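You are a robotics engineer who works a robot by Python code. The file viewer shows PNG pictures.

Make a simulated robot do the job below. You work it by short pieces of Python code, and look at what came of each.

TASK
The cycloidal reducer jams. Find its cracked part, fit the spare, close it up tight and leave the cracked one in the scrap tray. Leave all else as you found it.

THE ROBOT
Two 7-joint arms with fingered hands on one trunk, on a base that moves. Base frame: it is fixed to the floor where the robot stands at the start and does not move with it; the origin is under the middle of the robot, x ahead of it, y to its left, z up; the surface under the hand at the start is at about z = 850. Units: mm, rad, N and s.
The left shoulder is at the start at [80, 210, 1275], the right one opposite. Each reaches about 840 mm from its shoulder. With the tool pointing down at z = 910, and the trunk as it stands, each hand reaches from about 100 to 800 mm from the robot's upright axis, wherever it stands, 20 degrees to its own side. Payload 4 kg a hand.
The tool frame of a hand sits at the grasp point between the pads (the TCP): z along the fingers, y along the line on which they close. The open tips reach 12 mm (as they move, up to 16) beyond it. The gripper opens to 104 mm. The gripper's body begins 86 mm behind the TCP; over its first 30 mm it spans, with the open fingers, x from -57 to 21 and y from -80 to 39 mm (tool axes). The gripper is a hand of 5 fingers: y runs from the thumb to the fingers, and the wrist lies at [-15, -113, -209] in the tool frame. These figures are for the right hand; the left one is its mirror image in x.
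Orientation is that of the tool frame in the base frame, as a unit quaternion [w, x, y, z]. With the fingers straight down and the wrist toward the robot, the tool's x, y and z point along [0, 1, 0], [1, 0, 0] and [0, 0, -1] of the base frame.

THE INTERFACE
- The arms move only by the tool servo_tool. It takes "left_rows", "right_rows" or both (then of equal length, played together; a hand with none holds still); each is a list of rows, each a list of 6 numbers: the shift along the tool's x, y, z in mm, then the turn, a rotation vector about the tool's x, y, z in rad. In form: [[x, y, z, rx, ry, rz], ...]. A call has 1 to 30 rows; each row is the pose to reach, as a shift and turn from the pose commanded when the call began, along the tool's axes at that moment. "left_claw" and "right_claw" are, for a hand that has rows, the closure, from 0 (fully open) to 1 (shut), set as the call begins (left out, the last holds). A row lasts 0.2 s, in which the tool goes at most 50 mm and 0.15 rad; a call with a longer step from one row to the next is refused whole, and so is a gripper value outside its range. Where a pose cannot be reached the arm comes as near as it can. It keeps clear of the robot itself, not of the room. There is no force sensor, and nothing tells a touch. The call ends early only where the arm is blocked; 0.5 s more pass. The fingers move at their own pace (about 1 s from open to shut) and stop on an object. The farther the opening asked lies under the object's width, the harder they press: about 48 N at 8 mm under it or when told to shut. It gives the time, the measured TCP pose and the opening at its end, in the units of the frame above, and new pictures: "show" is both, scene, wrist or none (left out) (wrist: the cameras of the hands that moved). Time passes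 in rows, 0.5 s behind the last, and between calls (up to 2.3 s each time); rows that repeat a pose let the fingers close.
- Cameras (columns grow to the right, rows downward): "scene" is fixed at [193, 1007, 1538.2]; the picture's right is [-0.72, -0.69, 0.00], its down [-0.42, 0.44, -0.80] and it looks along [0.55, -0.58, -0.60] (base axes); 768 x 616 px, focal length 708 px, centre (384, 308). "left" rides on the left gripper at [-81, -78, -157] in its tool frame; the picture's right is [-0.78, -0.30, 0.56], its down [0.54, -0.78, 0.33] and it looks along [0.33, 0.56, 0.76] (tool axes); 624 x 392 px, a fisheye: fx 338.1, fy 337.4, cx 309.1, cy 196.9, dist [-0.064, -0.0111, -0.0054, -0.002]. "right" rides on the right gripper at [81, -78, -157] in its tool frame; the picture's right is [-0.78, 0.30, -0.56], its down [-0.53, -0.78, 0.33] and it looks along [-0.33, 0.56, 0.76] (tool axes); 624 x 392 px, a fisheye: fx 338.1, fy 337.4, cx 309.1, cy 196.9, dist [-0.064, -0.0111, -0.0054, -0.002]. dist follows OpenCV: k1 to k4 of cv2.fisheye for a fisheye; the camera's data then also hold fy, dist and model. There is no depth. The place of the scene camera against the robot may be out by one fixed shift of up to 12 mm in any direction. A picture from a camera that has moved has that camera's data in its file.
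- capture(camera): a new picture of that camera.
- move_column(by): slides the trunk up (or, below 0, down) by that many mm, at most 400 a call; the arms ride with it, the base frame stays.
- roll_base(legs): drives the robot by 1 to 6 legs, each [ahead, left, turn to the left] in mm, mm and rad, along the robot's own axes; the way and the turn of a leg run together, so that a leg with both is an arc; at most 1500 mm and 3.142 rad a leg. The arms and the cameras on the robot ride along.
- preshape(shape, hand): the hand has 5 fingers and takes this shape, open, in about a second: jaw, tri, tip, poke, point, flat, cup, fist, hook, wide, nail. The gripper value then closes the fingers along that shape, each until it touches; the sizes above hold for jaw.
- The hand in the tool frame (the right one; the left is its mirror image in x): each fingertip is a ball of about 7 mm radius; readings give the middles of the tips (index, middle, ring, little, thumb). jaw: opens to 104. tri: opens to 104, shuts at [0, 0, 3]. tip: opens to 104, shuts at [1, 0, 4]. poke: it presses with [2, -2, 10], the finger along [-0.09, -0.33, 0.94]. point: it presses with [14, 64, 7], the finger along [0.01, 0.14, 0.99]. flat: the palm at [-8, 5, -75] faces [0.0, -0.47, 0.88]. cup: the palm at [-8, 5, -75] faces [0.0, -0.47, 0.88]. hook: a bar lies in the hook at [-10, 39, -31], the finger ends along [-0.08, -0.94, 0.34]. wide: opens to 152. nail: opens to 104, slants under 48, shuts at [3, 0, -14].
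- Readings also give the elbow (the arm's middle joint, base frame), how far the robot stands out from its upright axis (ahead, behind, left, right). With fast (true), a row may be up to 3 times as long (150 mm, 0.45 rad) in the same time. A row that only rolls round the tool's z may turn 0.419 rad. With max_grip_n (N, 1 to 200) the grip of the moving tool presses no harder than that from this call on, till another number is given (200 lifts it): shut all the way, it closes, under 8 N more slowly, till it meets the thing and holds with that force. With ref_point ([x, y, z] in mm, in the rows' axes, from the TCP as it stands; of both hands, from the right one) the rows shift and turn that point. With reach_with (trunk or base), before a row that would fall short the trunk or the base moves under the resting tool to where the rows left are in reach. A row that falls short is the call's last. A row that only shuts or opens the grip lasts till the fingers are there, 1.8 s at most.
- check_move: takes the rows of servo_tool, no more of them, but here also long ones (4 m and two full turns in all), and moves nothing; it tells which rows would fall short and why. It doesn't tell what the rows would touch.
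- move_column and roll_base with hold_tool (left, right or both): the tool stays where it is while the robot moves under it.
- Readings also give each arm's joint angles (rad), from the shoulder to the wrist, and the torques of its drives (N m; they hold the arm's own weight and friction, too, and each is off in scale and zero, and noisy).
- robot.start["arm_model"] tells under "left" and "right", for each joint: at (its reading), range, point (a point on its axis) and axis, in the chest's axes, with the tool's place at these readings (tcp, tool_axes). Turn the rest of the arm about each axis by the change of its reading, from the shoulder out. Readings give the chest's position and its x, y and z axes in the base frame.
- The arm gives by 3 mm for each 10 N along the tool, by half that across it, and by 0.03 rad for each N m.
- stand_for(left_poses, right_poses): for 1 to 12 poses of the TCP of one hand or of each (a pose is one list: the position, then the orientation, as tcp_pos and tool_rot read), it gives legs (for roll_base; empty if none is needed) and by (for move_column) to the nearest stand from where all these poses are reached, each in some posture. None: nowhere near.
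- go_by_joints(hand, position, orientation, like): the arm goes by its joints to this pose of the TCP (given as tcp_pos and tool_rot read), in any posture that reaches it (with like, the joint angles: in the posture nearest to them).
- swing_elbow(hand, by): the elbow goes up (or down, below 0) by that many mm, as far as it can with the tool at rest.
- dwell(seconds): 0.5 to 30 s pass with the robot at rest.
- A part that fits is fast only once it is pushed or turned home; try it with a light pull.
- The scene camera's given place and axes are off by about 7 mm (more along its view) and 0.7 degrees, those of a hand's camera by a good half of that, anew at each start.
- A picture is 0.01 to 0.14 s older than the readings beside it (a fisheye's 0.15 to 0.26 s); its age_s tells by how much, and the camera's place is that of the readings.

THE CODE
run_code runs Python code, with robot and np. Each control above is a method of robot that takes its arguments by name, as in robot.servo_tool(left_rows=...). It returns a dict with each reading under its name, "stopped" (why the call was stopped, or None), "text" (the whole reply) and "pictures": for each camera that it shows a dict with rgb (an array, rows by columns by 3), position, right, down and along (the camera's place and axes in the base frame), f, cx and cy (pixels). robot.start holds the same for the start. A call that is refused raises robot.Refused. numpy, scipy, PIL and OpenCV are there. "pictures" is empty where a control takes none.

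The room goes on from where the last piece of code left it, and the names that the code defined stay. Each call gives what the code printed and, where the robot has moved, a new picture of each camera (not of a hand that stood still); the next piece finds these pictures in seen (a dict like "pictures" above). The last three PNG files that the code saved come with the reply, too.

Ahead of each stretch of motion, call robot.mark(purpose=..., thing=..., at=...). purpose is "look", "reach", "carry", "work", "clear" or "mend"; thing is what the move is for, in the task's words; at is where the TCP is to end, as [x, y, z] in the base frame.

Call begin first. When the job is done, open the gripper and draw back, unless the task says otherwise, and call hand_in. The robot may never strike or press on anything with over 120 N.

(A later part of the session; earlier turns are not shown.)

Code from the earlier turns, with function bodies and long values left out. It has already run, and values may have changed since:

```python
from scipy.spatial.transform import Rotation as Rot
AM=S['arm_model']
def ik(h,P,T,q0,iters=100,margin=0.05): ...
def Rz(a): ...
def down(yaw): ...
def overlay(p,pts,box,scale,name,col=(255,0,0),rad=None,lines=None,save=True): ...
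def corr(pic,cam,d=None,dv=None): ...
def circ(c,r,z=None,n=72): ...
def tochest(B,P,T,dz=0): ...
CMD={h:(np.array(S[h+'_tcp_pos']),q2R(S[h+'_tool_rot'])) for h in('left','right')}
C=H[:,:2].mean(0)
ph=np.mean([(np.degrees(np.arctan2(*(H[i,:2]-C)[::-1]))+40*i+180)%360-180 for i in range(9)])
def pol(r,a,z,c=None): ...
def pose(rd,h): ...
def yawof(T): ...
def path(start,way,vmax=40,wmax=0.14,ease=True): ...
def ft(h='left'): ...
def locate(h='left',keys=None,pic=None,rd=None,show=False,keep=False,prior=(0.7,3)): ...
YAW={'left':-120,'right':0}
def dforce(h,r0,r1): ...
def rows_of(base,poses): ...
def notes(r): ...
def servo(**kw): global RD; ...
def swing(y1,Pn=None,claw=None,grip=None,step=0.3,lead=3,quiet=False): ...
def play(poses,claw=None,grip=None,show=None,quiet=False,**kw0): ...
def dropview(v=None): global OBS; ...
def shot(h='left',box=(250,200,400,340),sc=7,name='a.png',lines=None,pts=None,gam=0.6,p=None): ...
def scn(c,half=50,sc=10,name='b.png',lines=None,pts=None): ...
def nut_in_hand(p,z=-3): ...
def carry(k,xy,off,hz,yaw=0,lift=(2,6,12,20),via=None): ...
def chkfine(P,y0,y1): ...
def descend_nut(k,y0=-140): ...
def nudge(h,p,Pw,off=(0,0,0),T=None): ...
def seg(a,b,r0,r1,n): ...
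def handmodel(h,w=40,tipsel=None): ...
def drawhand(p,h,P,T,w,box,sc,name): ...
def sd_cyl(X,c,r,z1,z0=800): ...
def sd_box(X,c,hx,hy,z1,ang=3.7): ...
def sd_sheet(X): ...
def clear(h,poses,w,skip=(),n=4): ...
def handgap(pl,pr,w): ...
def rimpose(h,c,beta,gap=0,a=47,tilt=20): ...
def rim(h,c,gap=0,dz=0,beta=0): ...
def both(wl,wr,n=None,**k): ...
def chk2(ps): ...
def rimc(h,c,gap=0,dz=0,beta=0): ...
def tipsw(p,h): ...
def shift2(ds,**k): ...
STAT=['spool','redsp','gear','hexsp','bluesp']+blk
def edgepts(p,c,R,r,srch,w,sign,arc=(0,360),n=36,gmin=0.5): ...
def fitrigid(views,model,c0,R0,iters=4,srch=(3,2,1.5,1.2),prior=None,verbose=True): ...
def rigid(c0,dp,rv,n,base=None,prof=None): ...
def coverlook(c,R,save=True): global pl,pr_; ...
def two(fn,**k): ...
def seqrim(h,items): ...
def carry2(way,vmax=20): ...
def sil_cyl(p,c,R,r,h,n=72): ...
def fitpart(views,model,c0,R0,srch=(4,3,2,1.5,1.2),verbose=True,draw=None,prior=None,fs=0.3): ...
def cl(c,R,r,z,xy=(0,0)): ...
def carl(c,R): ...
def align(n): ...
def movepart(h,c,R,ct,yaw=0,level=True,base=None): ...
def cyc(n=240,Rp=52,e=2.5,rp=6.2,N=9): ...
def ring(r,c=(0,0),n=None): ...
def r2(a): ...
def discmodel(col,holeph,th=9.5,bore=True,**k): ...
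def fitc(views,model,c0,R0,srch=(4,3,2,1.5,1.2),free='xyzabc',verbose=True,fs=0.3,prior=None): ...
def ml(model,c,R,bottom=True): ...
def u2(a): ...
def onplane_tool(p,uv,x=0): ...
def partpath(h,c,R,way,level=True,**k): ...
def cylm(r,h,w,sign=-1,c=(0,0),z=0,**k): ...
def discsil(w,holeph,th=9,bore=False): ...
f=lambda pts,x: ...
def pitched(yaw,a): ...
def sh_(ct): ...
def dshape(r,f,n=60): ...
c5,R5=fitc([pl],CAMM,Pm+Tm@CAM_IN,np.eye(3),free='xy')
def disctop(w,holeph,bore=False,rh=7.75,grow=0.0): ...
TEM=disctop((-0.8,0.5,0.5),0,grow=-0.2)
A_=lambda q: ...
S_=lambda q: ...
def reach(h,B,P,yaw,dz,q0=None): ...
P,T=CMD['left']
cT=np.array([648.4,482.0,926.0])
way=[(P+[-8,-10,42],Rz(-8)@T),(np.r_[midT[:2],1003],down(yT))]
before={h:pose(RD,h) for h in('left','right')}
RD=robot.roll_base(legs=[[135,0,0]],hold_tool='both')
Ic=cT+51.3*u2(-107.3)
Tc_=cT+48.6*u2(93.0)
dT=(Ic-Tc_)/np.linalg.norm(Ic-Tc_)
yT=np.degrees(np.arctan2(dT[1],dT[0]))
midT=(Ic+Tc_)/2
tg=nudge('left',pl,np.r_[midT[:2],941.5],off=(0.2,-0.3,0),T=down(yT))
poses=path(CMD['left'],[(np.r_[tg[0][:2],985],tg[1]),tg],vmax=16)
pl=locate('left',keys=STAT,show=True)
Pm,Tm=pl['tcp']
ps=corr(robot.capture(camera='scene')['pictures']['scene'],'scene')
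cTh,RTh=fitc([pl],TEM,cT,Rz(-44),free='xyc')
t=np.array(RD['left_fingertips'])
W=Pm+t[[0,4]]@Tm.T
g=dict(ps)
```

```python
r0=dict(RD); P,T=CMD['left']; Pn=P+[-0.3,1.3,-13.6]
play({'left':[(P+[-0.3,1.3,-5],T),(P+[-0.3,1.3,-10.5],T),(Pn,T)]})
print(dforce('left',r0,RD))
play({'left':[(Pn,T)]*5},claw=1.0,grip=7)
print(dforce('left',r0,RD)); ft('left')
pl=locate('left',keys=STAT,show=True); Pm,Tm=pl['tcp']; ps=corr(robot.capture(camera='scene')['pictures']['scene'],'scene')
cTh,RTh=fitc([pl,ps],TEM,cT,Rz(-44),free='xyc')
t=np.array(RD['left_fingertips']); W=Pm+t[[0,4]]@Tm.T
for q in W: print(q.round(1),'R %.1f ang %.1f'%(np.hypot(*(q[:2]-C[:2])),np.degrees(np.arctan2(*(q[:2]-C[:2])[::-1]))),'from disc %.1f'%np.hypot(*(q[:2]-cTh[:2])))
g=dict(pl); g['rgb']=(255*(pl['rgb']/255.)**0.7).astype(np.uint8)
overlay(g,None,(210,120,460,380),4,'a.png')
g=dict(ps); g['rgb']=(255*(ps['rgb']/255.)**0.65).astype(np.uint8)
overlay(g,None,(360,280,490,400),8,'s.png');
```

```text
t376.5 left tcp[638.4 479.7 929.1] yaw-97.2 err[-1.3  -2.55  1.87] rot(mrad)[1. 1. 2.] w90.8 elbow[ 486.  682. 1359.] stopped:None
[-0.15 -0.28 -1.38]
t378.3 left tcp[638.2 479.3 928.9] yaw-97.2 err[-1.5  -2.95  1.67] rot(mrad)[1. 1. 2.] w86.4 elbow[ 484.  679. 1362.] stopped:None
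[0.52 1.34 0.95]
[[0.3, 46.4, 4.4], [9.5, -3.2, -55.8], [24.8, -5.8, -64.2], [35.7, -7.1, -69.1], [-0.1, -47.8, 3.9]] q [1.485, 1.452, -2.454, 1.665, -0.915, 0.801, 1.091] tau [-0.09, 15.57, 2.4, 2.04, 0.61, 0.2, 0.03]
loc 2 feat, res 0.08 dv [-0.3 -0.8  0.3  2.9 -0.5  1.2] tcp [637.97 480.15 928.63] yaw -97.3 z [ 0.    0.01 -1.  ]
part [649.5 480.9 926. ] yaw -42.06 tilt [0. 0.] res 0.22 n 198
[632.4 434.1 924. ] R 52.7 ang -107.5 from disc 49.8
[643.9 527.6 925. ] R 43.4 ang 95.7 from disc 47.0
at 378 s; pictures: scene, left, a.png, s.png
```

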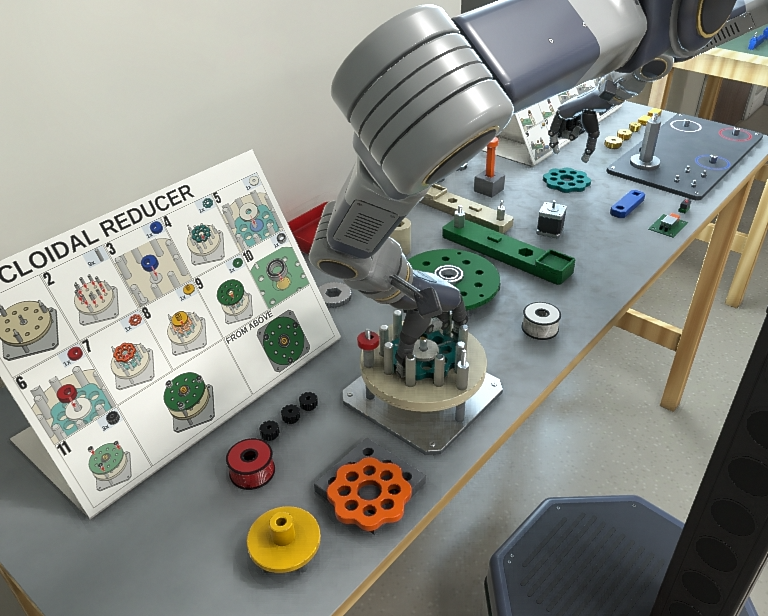

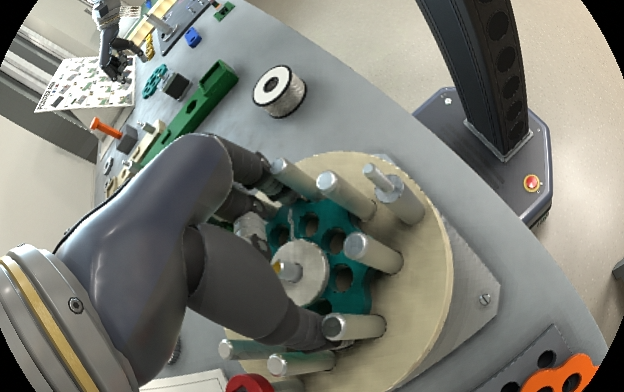

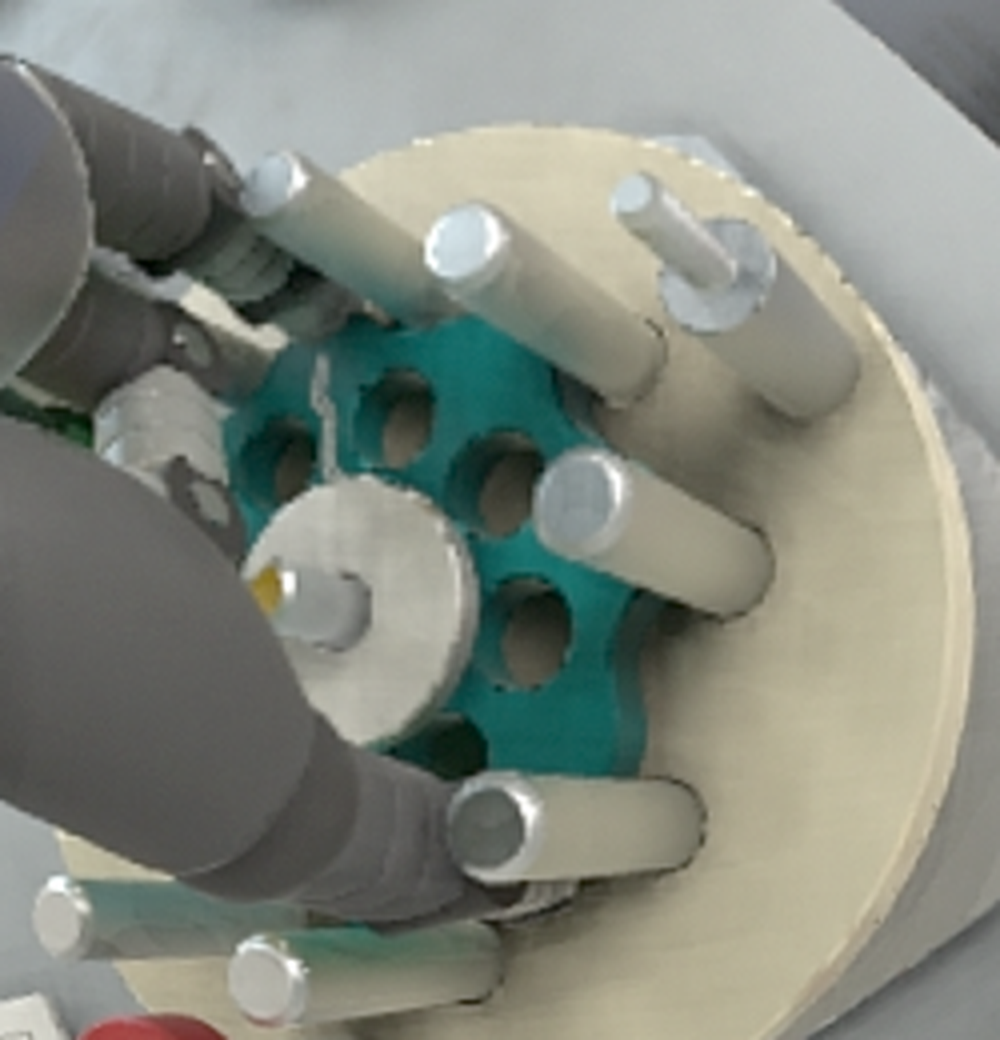

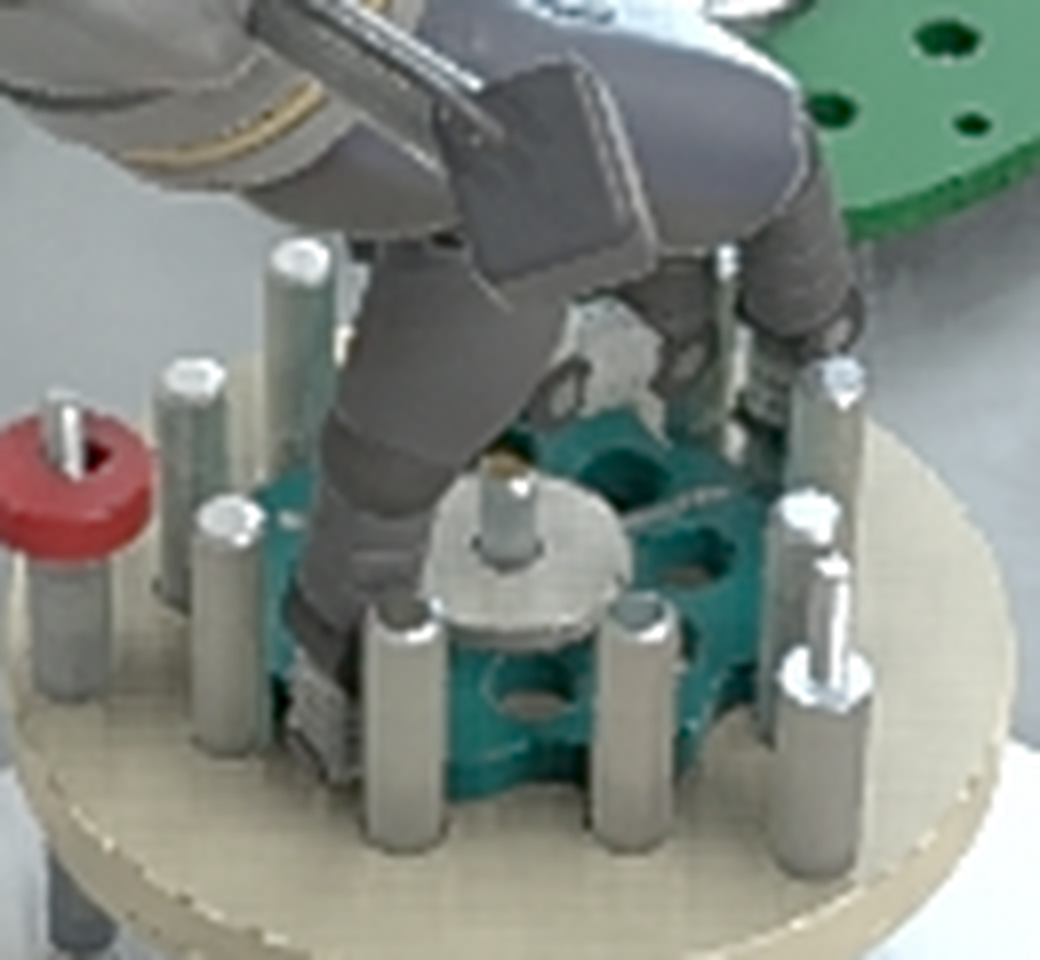

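```python
TE_IN=Tm.T@(np.array([648.6,481.6,926])-Pm); print(TE_IN)
TE_GRIP=(CMD['left'][0].copy(),CMD['left'][1].copy())
r0=dict(RD); P,T=CMD['left']
robot.mark(purpose='carry',thing='cracked teal disc',at=[1036,298,866])
play({'left':[(P+[0,0,2],T),(P+[0,0,5],T),(P+[0,0,7.5],T),(P+[0,0,7.5],T)]})
print(dforce('left',r0,RD)); ft('left')
pl=locate('left',keys=STAT,show=True); Pm,Tm=pl['tcp']; ps=corr(robot.capture(camera='scene')['pictures']['scene'],'scene')
cT2,RT2=fitc([pl,ps],TEM,Pm+Tm@TE_IN,Rz(-42))
print(Tm.T@(cT2-Pm))
g=dict(pl); g['rgb']=(255*(pl['rgb']/255.)**0.7).astype(np.uint8)
overlay(g,None,(210,120,460,380),4,'a.png',lines=ml(TEM,cT2,RT2),col=(255,0,255))
g=dict(ps); g['rgb']=(255*(ps['rgb']/255.)**0.65).astype(np.uint8)
overlay(g,None,(360,280,490,400),8,'s.png');
```

```text
[10.36 -2.78  2.65]
t379.2 left tcp[638.1 480.3 934.9] yaw-97.2 err[-1.6  -1.95  0.17] rot(mrad)[1. 1. 2.] w86.4 elbow[ 485.  679. 1368.] stopped:None
[-0.36  1.75  2.3 ]
[[0.3, 46.4, 4.4], [9.1, -2.5, -59.5], [24.9, -4.0, -65.2], [36.6, -5.5, -69.3], [-0.2, -46.6, 3.2]] q [1.489, 1.473, -2.447, 1.681, -0.908, 0.806, 1.096] tau [0.26, 16.69, 2.46, 1.61, 0.55, 0.31, 0.02]
loc 2 feat, res 0.08 dv [ 0.  -0.3  0.5  2.6  0.1  1.9] tcp [638.18 480.63 934.41] yaw -97.3 z [ 0.  0. -1.]
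part [649.91 481.65 930.68] yaw -41.26 tilt [ 5.84 -1.99] res 0.22 n 232
[11.5  -2.49  3.76]
at 379 s; pictures: scene, left, a.png, s.png
```

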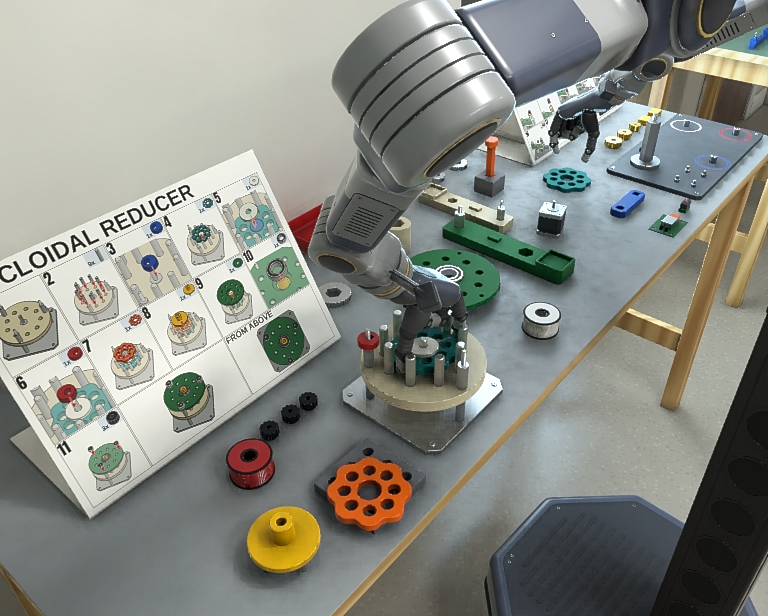

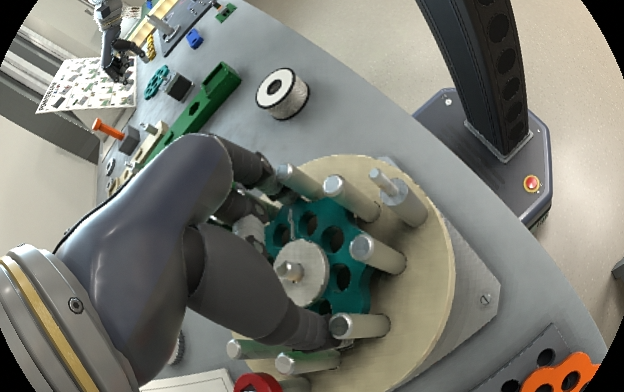

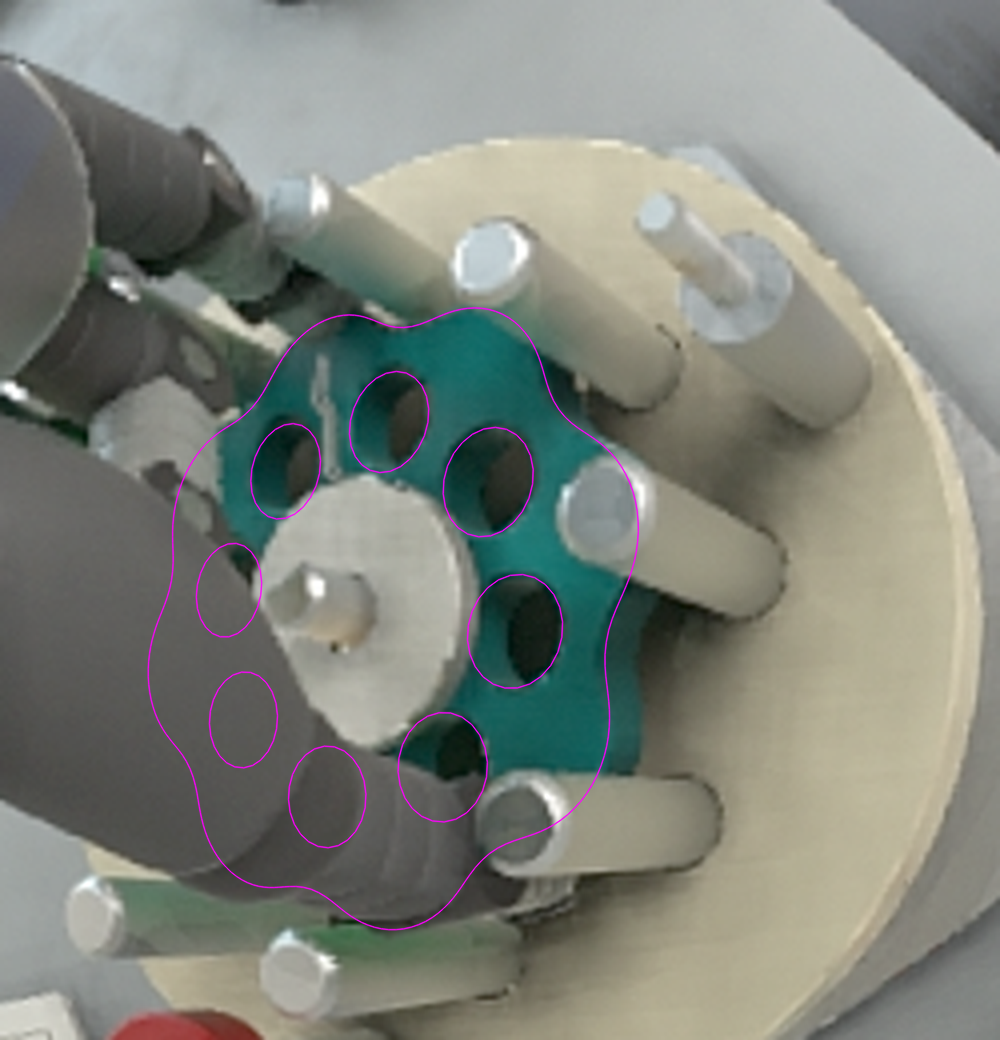

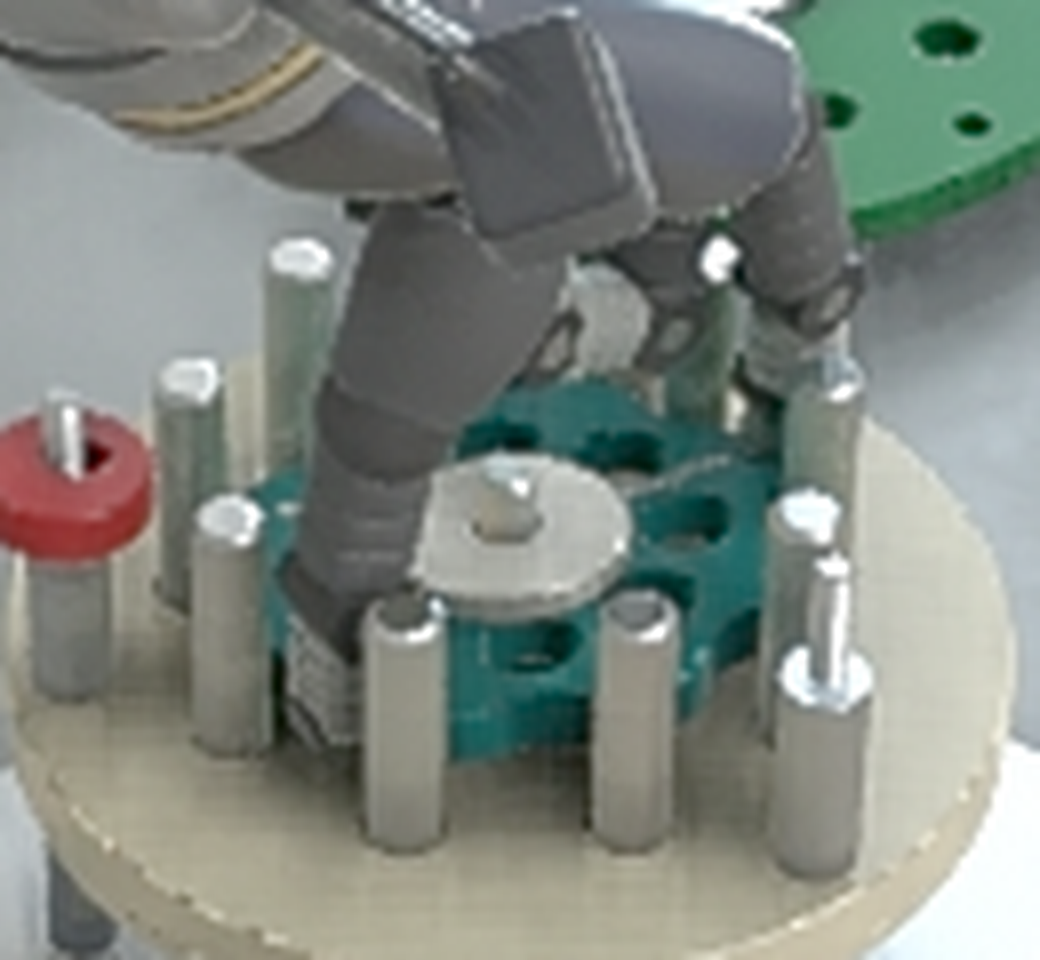

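```python
yT=71.0; cT=np.array([648.4,481.9,926.0])
midT=cT-16.5*u2(yT)
robot.mark(purpose='mend',thing='cracked teal disc',at=list(midT+[0,0,2]))
P,T=TE_GRIP
play({'left':[(P+[0,0,3],T),(P+[0,0,0.5],T)]},quiet=True)
play({'left':[(P+[0,0,0.5],T),(P+[0,0,0.55],T),(P+[0,0,1.0],T),(P+[0,0,10],T),(P+[0,0,28],T),(P+[0,0,50],T),(np.r_[midT[:2]+[0.5,0.5],997],T)]},claw=0.07,grip=8)
Pn=CMD['left'][0]; y0=yawof(T); n=9
rot=[(Pn,Rz((yT-y0)*f)@T) for f in np.cumsum([0.6]+[1]*(n-2)+[0.6])/(n-0.8)]
print(robot.check_move(left_rows=rows_of(CMD['left'],rot))['text'])
ps=corr(robot.capture(camera='scene')['pictures']['scene'],'scene'); pl=locate('left',keys=STAT,show=True)
cTh,RTh=fitc([ps],TEM,cT,Rz(-42),free='xyc'); fitc([pl],TEM,cT,Rz(-42),free='xyc');
```

```text
t382.6 left tcp[642.9 466.7 997.5] yaw-97.2 err[-0.63 -0.1   0.5 ] rot(mrad)[3. 1. 2.] w94.8 elbow[ 478.  680. 1418.] stopped:None
left hand would fall short: row 4, 5, 6, 7, 8, 9 (row 4: joint 1, 3, 7 at its end (1 is at the shoulder); short by 2.0 mm and 0.122 rad; another posture of the arm reaches the last pose; with reach_with the robot looks for a place from which the rows are in reach)
left fingertips at the last pose, as now bent (base frame): [[661.0, 519.0, 993.0], [633.0, 466.0, 1046.0], [617.0, 469.0, 1053.0], [607.0, 471.0, 1060.0], [625.0, 414.0, 995.0]]
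loc 4 feat, res 0.14 dv [-1.2 -1.  -0.1  1.7 -1.   1. ] tcp [641.81 467.86 997.64] yaw -97.3 z [ 0.    0.01 -1.  ]
part [648.66 482.09 926.  ] yaw -40.73 tilt [0. 0.] res 0.11 n 200
part [649.3  481.63 926.  ] yaw -41.11 tilt [0. 0.] res 0.24 n 353
at 383 s; pictures: scene, left
```

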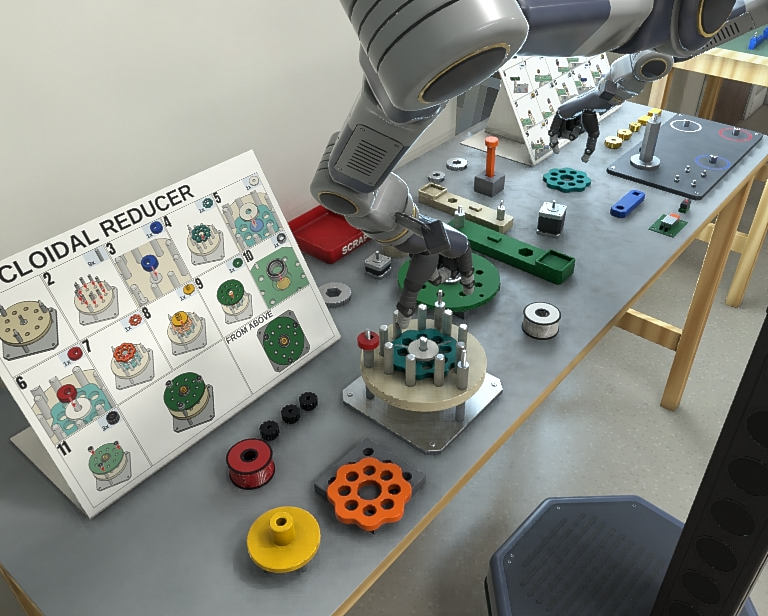

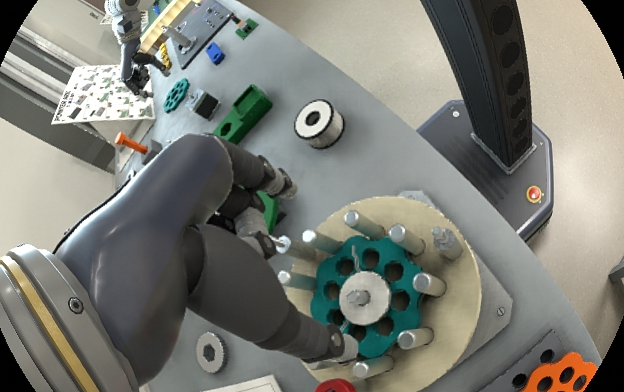

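```python
def chk_txt(h,poses):
    return robot.check_move(**{h+'_rows':rows_of(CMD[h],poses)})['text'].split('\n')[0]
B=(392,168.7,0.4)
for y in (-97,-70,-50,-30,0,30,71):
    sols=[]
    for q0 in ([1.3,1.5,-2.0,1.9,0.3,-0.8,1.3],[1.4,1.2,-1.5,2.0,0.8,-1.4,1.0],RD['left_joint angles']):
        q,ok=ik('left',*tochest(B,Pn,down(y),105),q0,200); sols.append((ok,np.round(q,2).tolist()))
    print(y,sols)
res=[]
for tilt in (0,10,20):
  for az in ((0,) if tilt==0 else range(0,360,45)):
    ps_=[]
    N=22
    for i in range(1,N+1):
        f=i/N; w=np.sin(np.pi*min(1,f/0.7))
        ps_.append((Pn+[0,0,25*w],Rot.from_rotvec(np.radians(tilt*w)*u2(az)).as_matrix()@Rz((yT-y0)*f)@T))
    print(tilt,az,chk_txt('left',ps_)[:110])
```

```text
-97 [(True, [1.35, 1.75, -2.51, 1.84, -0.57, 0.72, 1.0]), (True, [1.73, 1.31, -2.07, 1.84, 1.86, -1.19, -1.71]), (True, [1.48, 1.64, -2.37, 1.84, -0.84, 0.83, 1.19])]
-70 [(True, [1.57, 1.72, -2.51, 1.95, -0.61, 0.47, 1.27]), (True, [1.81, 1.5, -2.27, 1.95, 2.0, -0.73, -1.5]), (True, [1.65, 1.66, -2.43, 1.95, -0.8, 0.53, 1.42])]
-50 [(True, [1.77, 1.65, -2.48, 2.05, 2.18, -0.3, -1.39]), (True, [1.82, 1.61, -2.44, 2.05, 2.04, -0.35, -1.28]), (True, [1.73, 1.67, -2.51, 2.05, -0.85, 0.26, 1.66])]
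-30 [(False, [1.82, 1.63, -2.52, 2.16, 0.87, -0.14, 0.11]), (False, [1.82, 1.63, -2.52, 2.16, 0.87, -0.14, 0.11]), (False, [1.82, 1.63, -2.52, 2.14, -1.98, 0.12, 2.95])]
0 [(False, [1.82, 1.52, -2.52, 2.3, -0.04, -0.61, 1.33]), (False, [1.82, 1.52, -2.52, 2.3, -0.04, -0.61, 1.33]), (False, [1.82, 1.52, -2.52, 2.3, -0.04, -0.61, 1.33])]
30 [(False, [1.82, 1.26, -2.52, 2.36, -0.08, -1.21, 1.65]), (False, [1.82, 1.26, -2.52, 2.36, -0.08, -1.21, 1.65]), (False, [1.82, 1.26, -2.52, 2.36, -0.08, -1.21, 1.65])]
71 [(True, [1.68, 0.88, -2.48, 2.28, -0.04, -1.9, 2.13]), (True, [1.51, 0.99, -2.46, 2.28, 0.1, -1.9, 2.32]), (True, [1.48, 1.01, -2.46, 2.28, 0.13, -1.89, 2.35])]
0 0 left hand would fall short: row 9, 10, 11, 12, 13, 14, 15, 16, 17, 18, 19, 20, 21, 22 (row 9: joint 3 at its e
10 0 left hand would fall short: row 8, 9, 10, 11, 12, 13, 14, 15, 16, 17, 18, 19, 20, 21, 22 (row 8: joint 1, 7 at
10 45 left hand would fall short: row 9, 10, 11, 12, 13, 14, 15, 16, 17, 18, 19, 20, 21, 22 (row 9: joint 1, 7 at it
10 90 left hand would fall short: row 10, 11, 12, 13, 14, 15, 16, 17, 18, 19, 20, 21, 22 (row 10: joint 1, 7 at its 
10 135 left hand would fall short: row 10, 11, 12, 13, 14, 15, 16, 17, 18, 19, 20, 21, 22 (row 10: joint 3 at its end
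10 180 left hand would fall short: row 11, 12, 13, 14, 15, 16, 17, 18, 19, 20, 21, 22 (row 11: joint 1, 3 at its end 
10 225 left hand would fall short: row 8, 9, 10, 11, 12, 13, 14, 15, 16, 17, 18, 19, 20, 21, 22 (row 8: joint 1, 3 at
10 270 left hand would fall short: row 7, 8, 9, 10, 11, 12, 13, 14, 15, 16, 17, 18, 19, 20, 21, 22 (row 7: joint 1, 3
10 315 left hand would fall short: row 7, 8, 9, 10, 11, 12, 13, 14, 15, 16, 17, 18, 19, 20, 21, 22 (row 7: joint 3 at
20 0 left hand would fall short: row 7, 8, 9, 10, 11, 12, 13, 14, 15, 16, 17, 18, 19, 20, 21, 22 (row 7: joint 1, 7
20 45 left hand would fall short: row 9, 10, 11, 12, 13, 14, 15, 16, 17, 18, 19, 20, 21, 22 (row 9: joint 1, 7 at it
20 90 left hand would fall short: row 10, 11, 12, 13, 14, 15, 16, 17, 18, 19, 20, 21, 22 (row 10: joint 1, 7 at its 
20 135 left hand would fall short: row 11, 12, 13, 14, 15, 16, 17, 18, 19, 20, 21, 22 (row 11: joint 3 at its end (1 
20 180 left hand would fall short: row 10, 11, 12, 13, 14, 15, 16, 17, 18, 19, 20, 21, 22 (row 10: joint 1, 3 at its 
20 225 left hand would fall short: row 6, 7, 8, 9, 10, 11, 12, 13, 14, 15, 16, 17, 18, 19, 20, 21, 22 (row 6: joint 1
20 270 left hand would fall short: row 5, 6, 7, 8, 9, 10, 11, 12, 13, 14, 15, 16, 17, 18, 19, 20, 21, 22 (row 5: join
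20 315 left hand would fall short: row 6, 7, 8, 9, 10, 11, 12, 13, 14, 15, 16, 17, 18, 19, 20, 21, 22 (row 6: joint 1
at 383 s; pictures: scene
```

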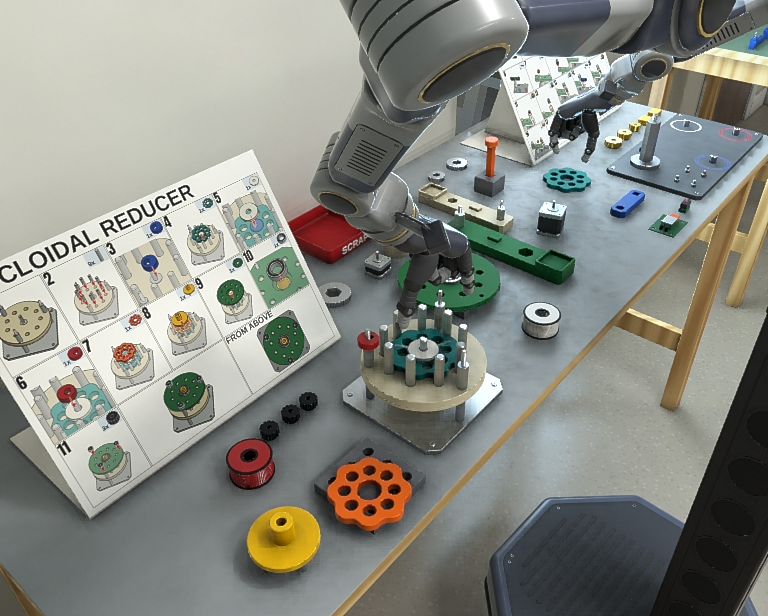

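```python
best=[]
for bx,by,bz in ((50,0,0),(70,0,0),(90,0,0),(70,-30,0),(70,30,0),(90,30,0),(110,0,0),(90,-40,0)):
    ps_=[]; N=22
    fs=np.cumsum([0.5]+[1]*(N-2)+[0.5])/(N-1)
    for f in fs:
        w=np.sin(np.pi*f)
        ps_.append((Pn+np.array([bx,by,bz])*w+[0,0,-4*f],Rz((yT-y0)*f)@T))
    down_=[(np.r_[Pn[:2],z],ps_[-1][1]) for z in (975,950,928)]
    print(bx,by,chk_txt('left',ps_+down_)[:150], clear('left',ps_,94,skip=('nutA','nutB','nutC','cover','hub'),n=2))
for z in (928,960,1000):
    print(z,ik('left',*tochest(B,np.r_[Pn[:2],z],down(71),105),[1.48,1.01,-2.46,2.28,0.13,-1.89,2.35],200))
```

```text
50 0 left hand would fall short: row 25 (row 25: joint 3 at its end (1 is at the shoulder); short by 22.0 mm and 0.0 rad; another posture of the arm reache [('postA', (12.3, [-1.0, 54.0, 4.0])), ('pins', (21.8, [0.0, -55.0, 3.0]))]
70 0 left hand would fall short: row 25 (row 25: joint 3 at its end (1 is at the shoulder); short by 22.0 mm and 0.0 rad; another posture of the arm reache [('postA', (12.1, [-1.0, 54.0, 4.0])), ('pins', (21.0, [0.0, -55.0, 3.0]))]
90 0 left hand would fall short: row 25 (row 25: joint 3 at its end (1 is at the shoulder); short by 22.0 mm and 0.0 rad; another posture of the arm reache [('postA', (13.6, [-1.0, 54.0, 4.0])), ('pins', (20.6, [0.0, -55.0, 3.0]))]
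70 -30 left hand would fall short: row 25 (row 25: joint 3 at its end (1 is at the shoulder); short by 22.0 mm and 0.0 rad; another posture of the arm reache [('postA', (15.9, [-1.0, 54.0, 4.0])), ('pins', (21.2, [0.0, -55.0, 3.0]))]
70 30 left hand would fall short: row 25 (row 25: joint 3 at its end (1 is at the shoulder); short by 22.0 mm and 0.0 rad; another posture of the arm reache [('postA', (12.3, [-1.0, 54.0, 4.0])), ('postB', (18.8, [-1.0, 54.0, 4.0]))]
90 30 left hand would fall short: row 25 (row 25: joint 3 at its end (1 is at the shoulder); short by 22.0 mm and 0.0 rad; another posture of the arm reache [('postA', (13.5, [-1.0, 54.0, 4.0])), ('postB', (13.7, [0.0, -55.0, 3.0]))]
110 0 left hand would fall short: row 25 (row 25: joint 3 at its end (1 is at the shoulder); short by 22.0 mm and 0.0 rad; another posture of the arm reache [('postA', (12.8, [-1.0, 54.0, 4.0])), ('pins', (20.5, [0.0, -55.0, 3.0]))]
90 -40 left hand would fall short: row 25 (row 25: joint 3 at its end (1 is at the shoulder); short by 22.0 mm and 0.0 rad; another posture of the arm reache [('postA', (8.5, [0.0, -55.0, 3.0])), ('pins', (22.0, [0.0, -55.0, 3.0]))]
928 (array([ 1.55,  0.87, -2.52,  2.07, -0.03, -1.79,  2.32]), False)
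960 (array([ 1.44,  0.99, -2.52,  2.17,  0.11, -1.8 ,  2.42]), False)
1000 (array([ 1.48,  1.01, -2.45,  2.29,  0.13, -1.9 ,  2.35]), True)
at 383 s; pictures: scene
```

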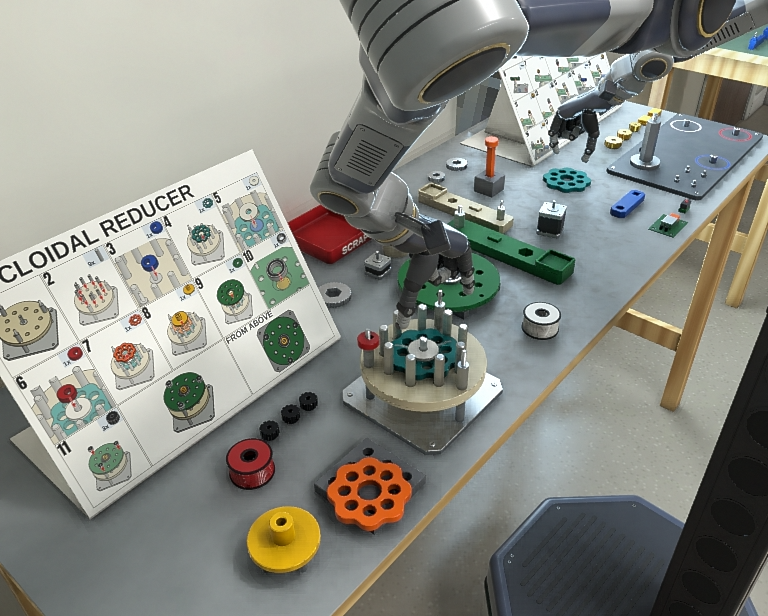

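```python
def postures(h,B,P,T,dz,n=60,seed=0,margin=0.04):
    rng=np.random.default_rng(seed); lo,hi=np.array(AM[h]['range']).T; out=[]
    for i in range(n):
        q,ok=ik(h,*tochest(B,P,T,dz),lo+(hi-lo)*rng.random(7),120,margin)
        if ok: out.append(q)
    return sorted(out,key=lambda q:(np.sign(q[5]),q[2]))
for dz in (105,50,0,180):
  for z in (928,997):
    o=postures('left',B,np.r_[Pn[:2],z],down(71),dz)
    print(dz,z,len(o))
    for q in o[::max(1,len(o)//5)]: print('    ',q.round(2))
print(chk_txt('left',ps_+down_))
```

```text
105 928 18
     [ 1.38 -0.93 -0.55  2.07 -0.81 -0.66  0.57]
     [ 1.67 -1.08 -0.53  2.07 -0.63 -0.47  0.16]
     [ 0.97 -0.76 -0.49  2.07 -0.83 -0.92  0.9 ]
     [-0.78 -0.63  0.32  2.07 -0.45 -1.58  1.76]
     [ 1.05 -0.79 -0.5   2.07  2.3   0.88 -2.29]
     [ 0.48 -0.62 -0.3   2.07  2.37  1.17 -1.97]
105 997 49
     [ 1.07  1.31 -2.51  2.28  0.47 -1.75  2.82]
     [ 1.32 -0.96 -0.68  2.28 -0.86 -0.89  0.54]
     [-1.2  -0.74  0.59  2.28 -0.22 -1.87  1.89]
     [ 1.02  1.34 -2.53  2.28 -2.64  1.73 -0.27]
     [ 0.34 -0.57 -0.29  2.28  2.41  1.44 -2.04]
     [-1.29  1.34  2.53  2.28  2.6   0.47  2.93]
50 928 43
     [ 1.14  1.22 -2.52  2.24  0.38 -1.77  2.74]
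     [ 1.52 -1.08 -0.65  2.24 -0.79 -0.69  0.34]
     [-0.62 -0.58  0.29  2.24 -0.49 -1.69  1.55]
     [-1.5   1.16  2.51  2.24 -0.73 -0.59  0.17]
     [ 1.22  1.17 -2.51  2.24 -2.82  1.8  -0.48]
     [-1.79  0.97  2.5   2.24  2.3   0.82 -2.62]
50 997 46
     [ 0.98  1.53 -2.39  2.43  0.71 -1.74  2.9 ]
     [ 1.49 -1.11 -0.87  2.43 -0.95 -0.92  0.33]
     [-1.66  1.09  2.27  2.43 -0.95 -0.93  0.35]
     [ 0.92  1.58 -2.42  2.43 -2.4   1.69 -0.19]
     [-0.47 -0.44  0.25  2.43  2.58  1.89 -1.88]
     [-1.07  1.68  2.48  2.43  2.82  0.37  2.37]
0 928 49
     [ 0.97  1.48 -2.45  2.38  0.64 -1.72  2.92]
     [ 1.36 -0.99 -0.79  2.38 -0.91 -0.97  0.46]
     [-1.74  1.02  2.35  2.38 -0.91 -0.94  0.43]
     [ 0.82  1.59 -2.52  2.38 -2.41  1.6  -0.08]
     [ 0.01 -0.47 -0.1   2.38  2.47  1.69 -1.99]
     [-1.19  1.51  2.47  2.38  2.64  0.43  2.71]
0 997 0
180 928 17
     [ 1.48 -0.86 -0.47  1.8  -0.83 -0.45  0.62]
     [ 1.09 -0.72 -0.44  1.8  -0.9  -0.69  0.99]
     [ 0.4  -0.57 -0.23  1.8  -0.8  -1.02  1.37]
     [ 1.28 -0.79 -0.47  1.8   2.25  0.58 -2.31]
     [ 0.68 -0.62 -0.34  1.8   2.29  0.9  -1.91]
     [-0.16 -0.54  0.01  1.8   2.47  1.22 -1.53]
180 997 18
     [ 1.39 -0.93 -0.54  2.05 -0.8  -0.64  0.56]
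     [ 1.71 -1.09 -0.52  2.05 -0.59 -0.44  0.1 ]
     [ 0.4  -0.61 -0.27  2.05 -0.76 -1.18  1.22]
     [-0.67 -0.61  0.27  2.05 -0.49 -1.54  1.72]
     [ 1.07 -0.79 -0.5   2.05  2.3   0.85 -2.29]
     [ 0.48 -0.62 -0.3   2.05  2.37  1.15 -1.96]
left hand would fall short: row 25 (row 25: joint 3 at its end (1 is at the shoulder); short by 22.0 mm and 0.0 rad; another posture of the arm reaches the last pose; with reach_with the robot looks for a place from which the rows are in reach)
at 383 s; pictures: scene
```

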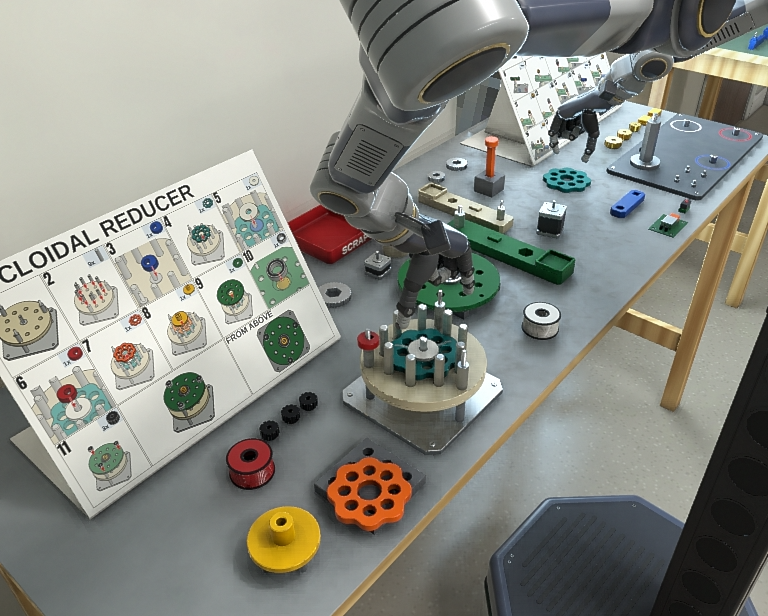

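```python
N=22; fs=np.cumsum([0.5]+[1]*(N-2)+[0.5])/(N-1)
def rotpath(bx,by,zend):
    return [(Pn+np.array([bx,by,0])*np.sin(np.pi*f)+[0,0,6*np.sin(np.pi*f)+(zend-Pn[2])*f],Rz((yT-y0)*f)@T) for f in fs]
for bx in (30,40,50):
    R_=rotpath(bx,0,993); print(bx,chk_txt('left',R_)[:120])
R_=rotpath(55,0,993); Te=R_[-1][1]
print(chk_txt('left',R_+[(np.r_[Pn[:2],z],Te) for z in (975,965,960,955,950,945,940)])[:160])
print(chk_txt('left',R_+[(np.r_[Pn[:2],z],Te) for z in (1010,1020,1030,1040,1050,1060,1070,1080)])[:160])
for drop in (35,45):
    print(drop,chk_txt('left',R_+[(np.r_[Pn[:2],z+drop],Te) for z in (927,990)]+[(np.array([700,430,995+drop]),down(68)),(np.array([850,350,995+drop]),down(58)),(np.array([1025,285,960+drop]),down(48)),(np.array([1025,285,862+drop]),down(48))])[:200])
```

```text
30 left hand would fall short: row 10, 11, 12, 13, 14, 15, 16, 17, 18, 19, 20, 21, 22 (row 10: joint 1, 7 at its end (1 is 
40 every row is in reach
50 every row is in reach
left hand would fall short: row 28, 29 (row 28: joint 3 at its end (1 is at the shoulder); short by 7.0 mm and 0.0 rad; another posture of the arm reaches the l
every row is in reach
35 every row is in reach
45 every row is in reach
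at 383 s; pictures: scene
```

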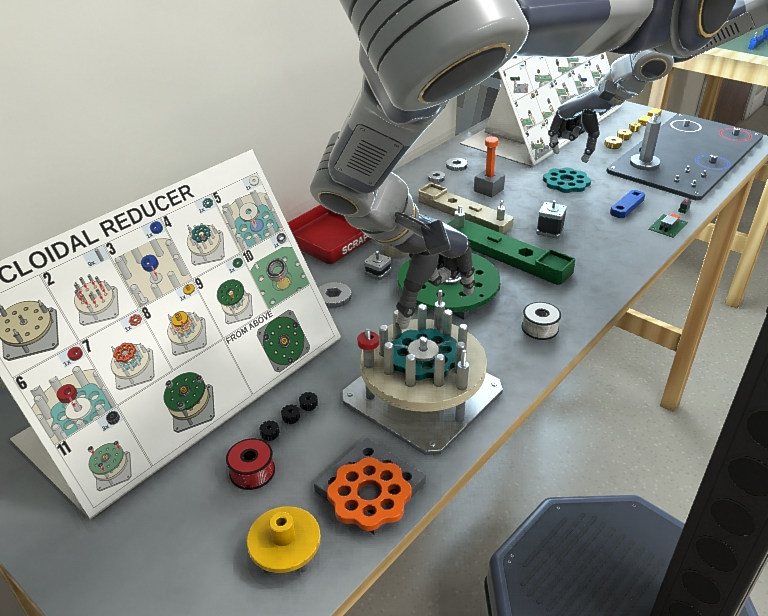

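```python
RD=robot.preshape(shape='tri',hand='left')
R_=rotpath(58,0,995)
play({'left':R_+[R_[-1]]},claw=0.305); YAW['left']=yT
ft('left')
pl=locate('left',keys=STAT,show=True); Pm,Tm=pl['tcp']; ps=corr(robot.capture(camera='scene')['pictures']['scene'],'scene')
cTh,RTh=fitc([pl],TEM,cT,Rz(-41),free='xyc')
g=dict(pl); g['rgb']=(255*(pl['rgb']/255.)**0.8).astype(np.uint8)
overlay(g,None,(230,140,480,392),4,'a.png',lines=ml(TEM,cTh,RTh)+[circ(pol(52,ph+40*k,960.7),6) for k in range(9)],col=(255,0,255));
```

```text
t388.7 left tcp[641.7 465.3 996.1] yaw71.0 err[-1.83 -1.5   1.1 ] rot(mrad)[-3.  1.  0.] w71.1 elbow[ 460.  636. 1221.] stopped:None
[[-9.0, 42.8, 3.9], [8.6, 42.9, 4.1], [24.8, -6.7, -55.4], [35.8, -7.2, -61.1], [0.4, -44.5, 3.4]] q [1.562, 0.958, -2.484, 2.29, 0.052, -1.901, 2.276] tau [-0.23, 9.18, 1.47, 4.64, -0.63, -0.41, -0.02]
loc 4 feat, res 0.39 dv [-0.   0.3  0.2  1.2  0.1  0.2] tcp [641.84 465.61 995.86] yaw 71.0 z [-0.01 -0.   -1.  ]
part [648.61 482.48 926.  ] yaw -41.26 tilt [0. 0.] res 0.19 n 369
at 389 s; pictures: scene, left, a.png
```

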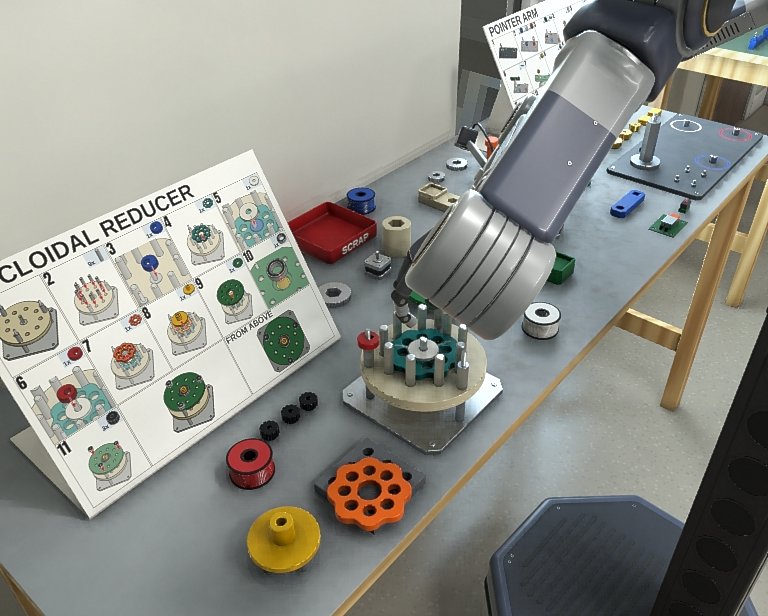

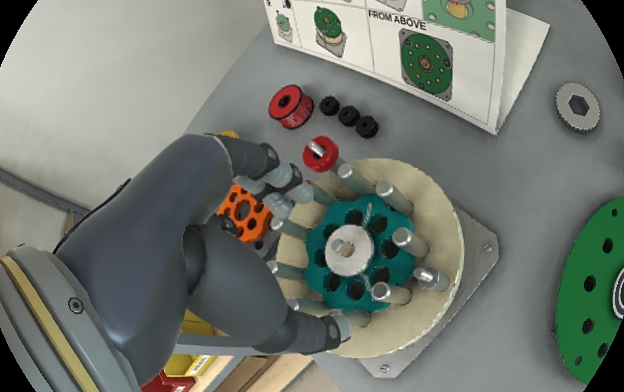

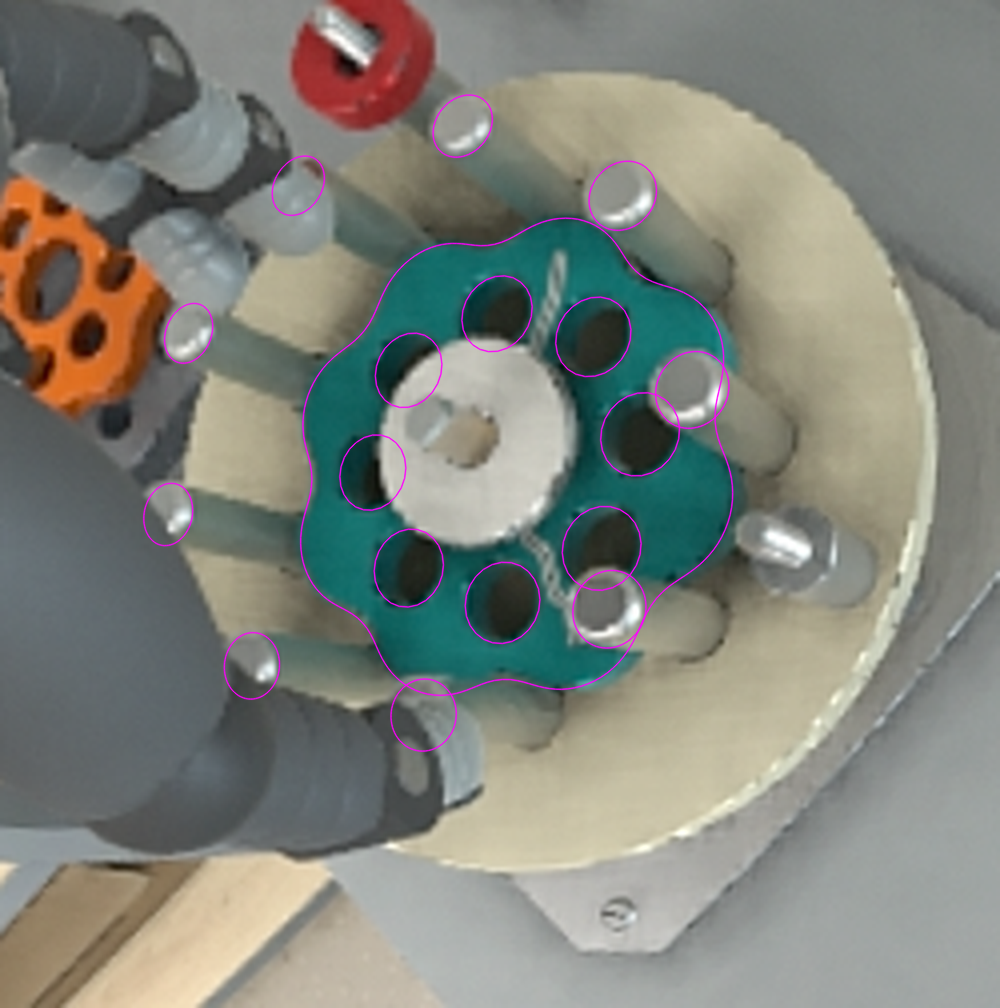

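```python
def resync(before):
    for h in('left','right'):
        Pn_,Tn_=pose(RD,h); CMD[h]=(CMD[h][0]+Pn_-before[h][0],Tn_@before[h][1].T@CMD[h][1])
        print(h,(Pn_-before[h][0]).round(1),(Rot.from_matrix(Tn_@before[h][1].T).as_rotvec()*1000).round(0))
before={h:pose(RD,h) for h in('left','right')}
RD=robot.move_column(by=-50,hold_tool='right'); resync(before); print(RD['stopped'],RD['chest position'])
pl=locate('left',keys=STAT,show=True); Pm,Tm=pl['tcp']; ps=corr(robot.capture(camera='scene')['pictures']['scene'],'scene')
cTh,RTh=fitc([pl],TEM,cT,Rz(-41),free='xyc')
t=np.array(RD['left_fingertips']); W=Pm+t@Tm.T; yh=np.degrees(np.arctan2(RTh[1,0],RTh[0,0]))
print('index',Tm.T@(W[0]-(cTh+28.5*u2(yh+90))),'middle',Tm.T@(W[1]-(cTh+28.5*u2(yh+135))),'thumb',Tm.T@(W[4]-cTh))
g=dict(pl); g['rgb']=(255*(pl['rgb']/255.)**0.7).astype(np.uint8)
overlay(g,None,(220,130,460,380),4,'a.png',lines=ml(TEM,cTh,RTh)+[circ(pol(52,ph+40*k,960.7),6) for k in range(9)],col=(255,0,255));
```

```text
left [  0.3   0.7 -51.1] [ 2.  2. -2.]
right [-0.8 -0.7 -0.5] [0. 0. 0.]
None [396.6, 170.1, 1330.5]
loc 2 feat, res 0.06 dv [-0.5  0.3 -0.1 -0.2 -1.7  0.7] tcp [642.57 466.1  945.14] yaw 70.8 z [-0.01 -0.   -1.  ]
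part [649.34 481.82 926.  ] yaw -41.16 tilt [0. 0.] res 0.26 n 271
index [  2.99  -0.74 -15.07] middle [ -1.22  -0.46 -14.96] thumb [  1.71 -61.62 -15.69]
at 390 s; pictures: scene, left, a.png
```

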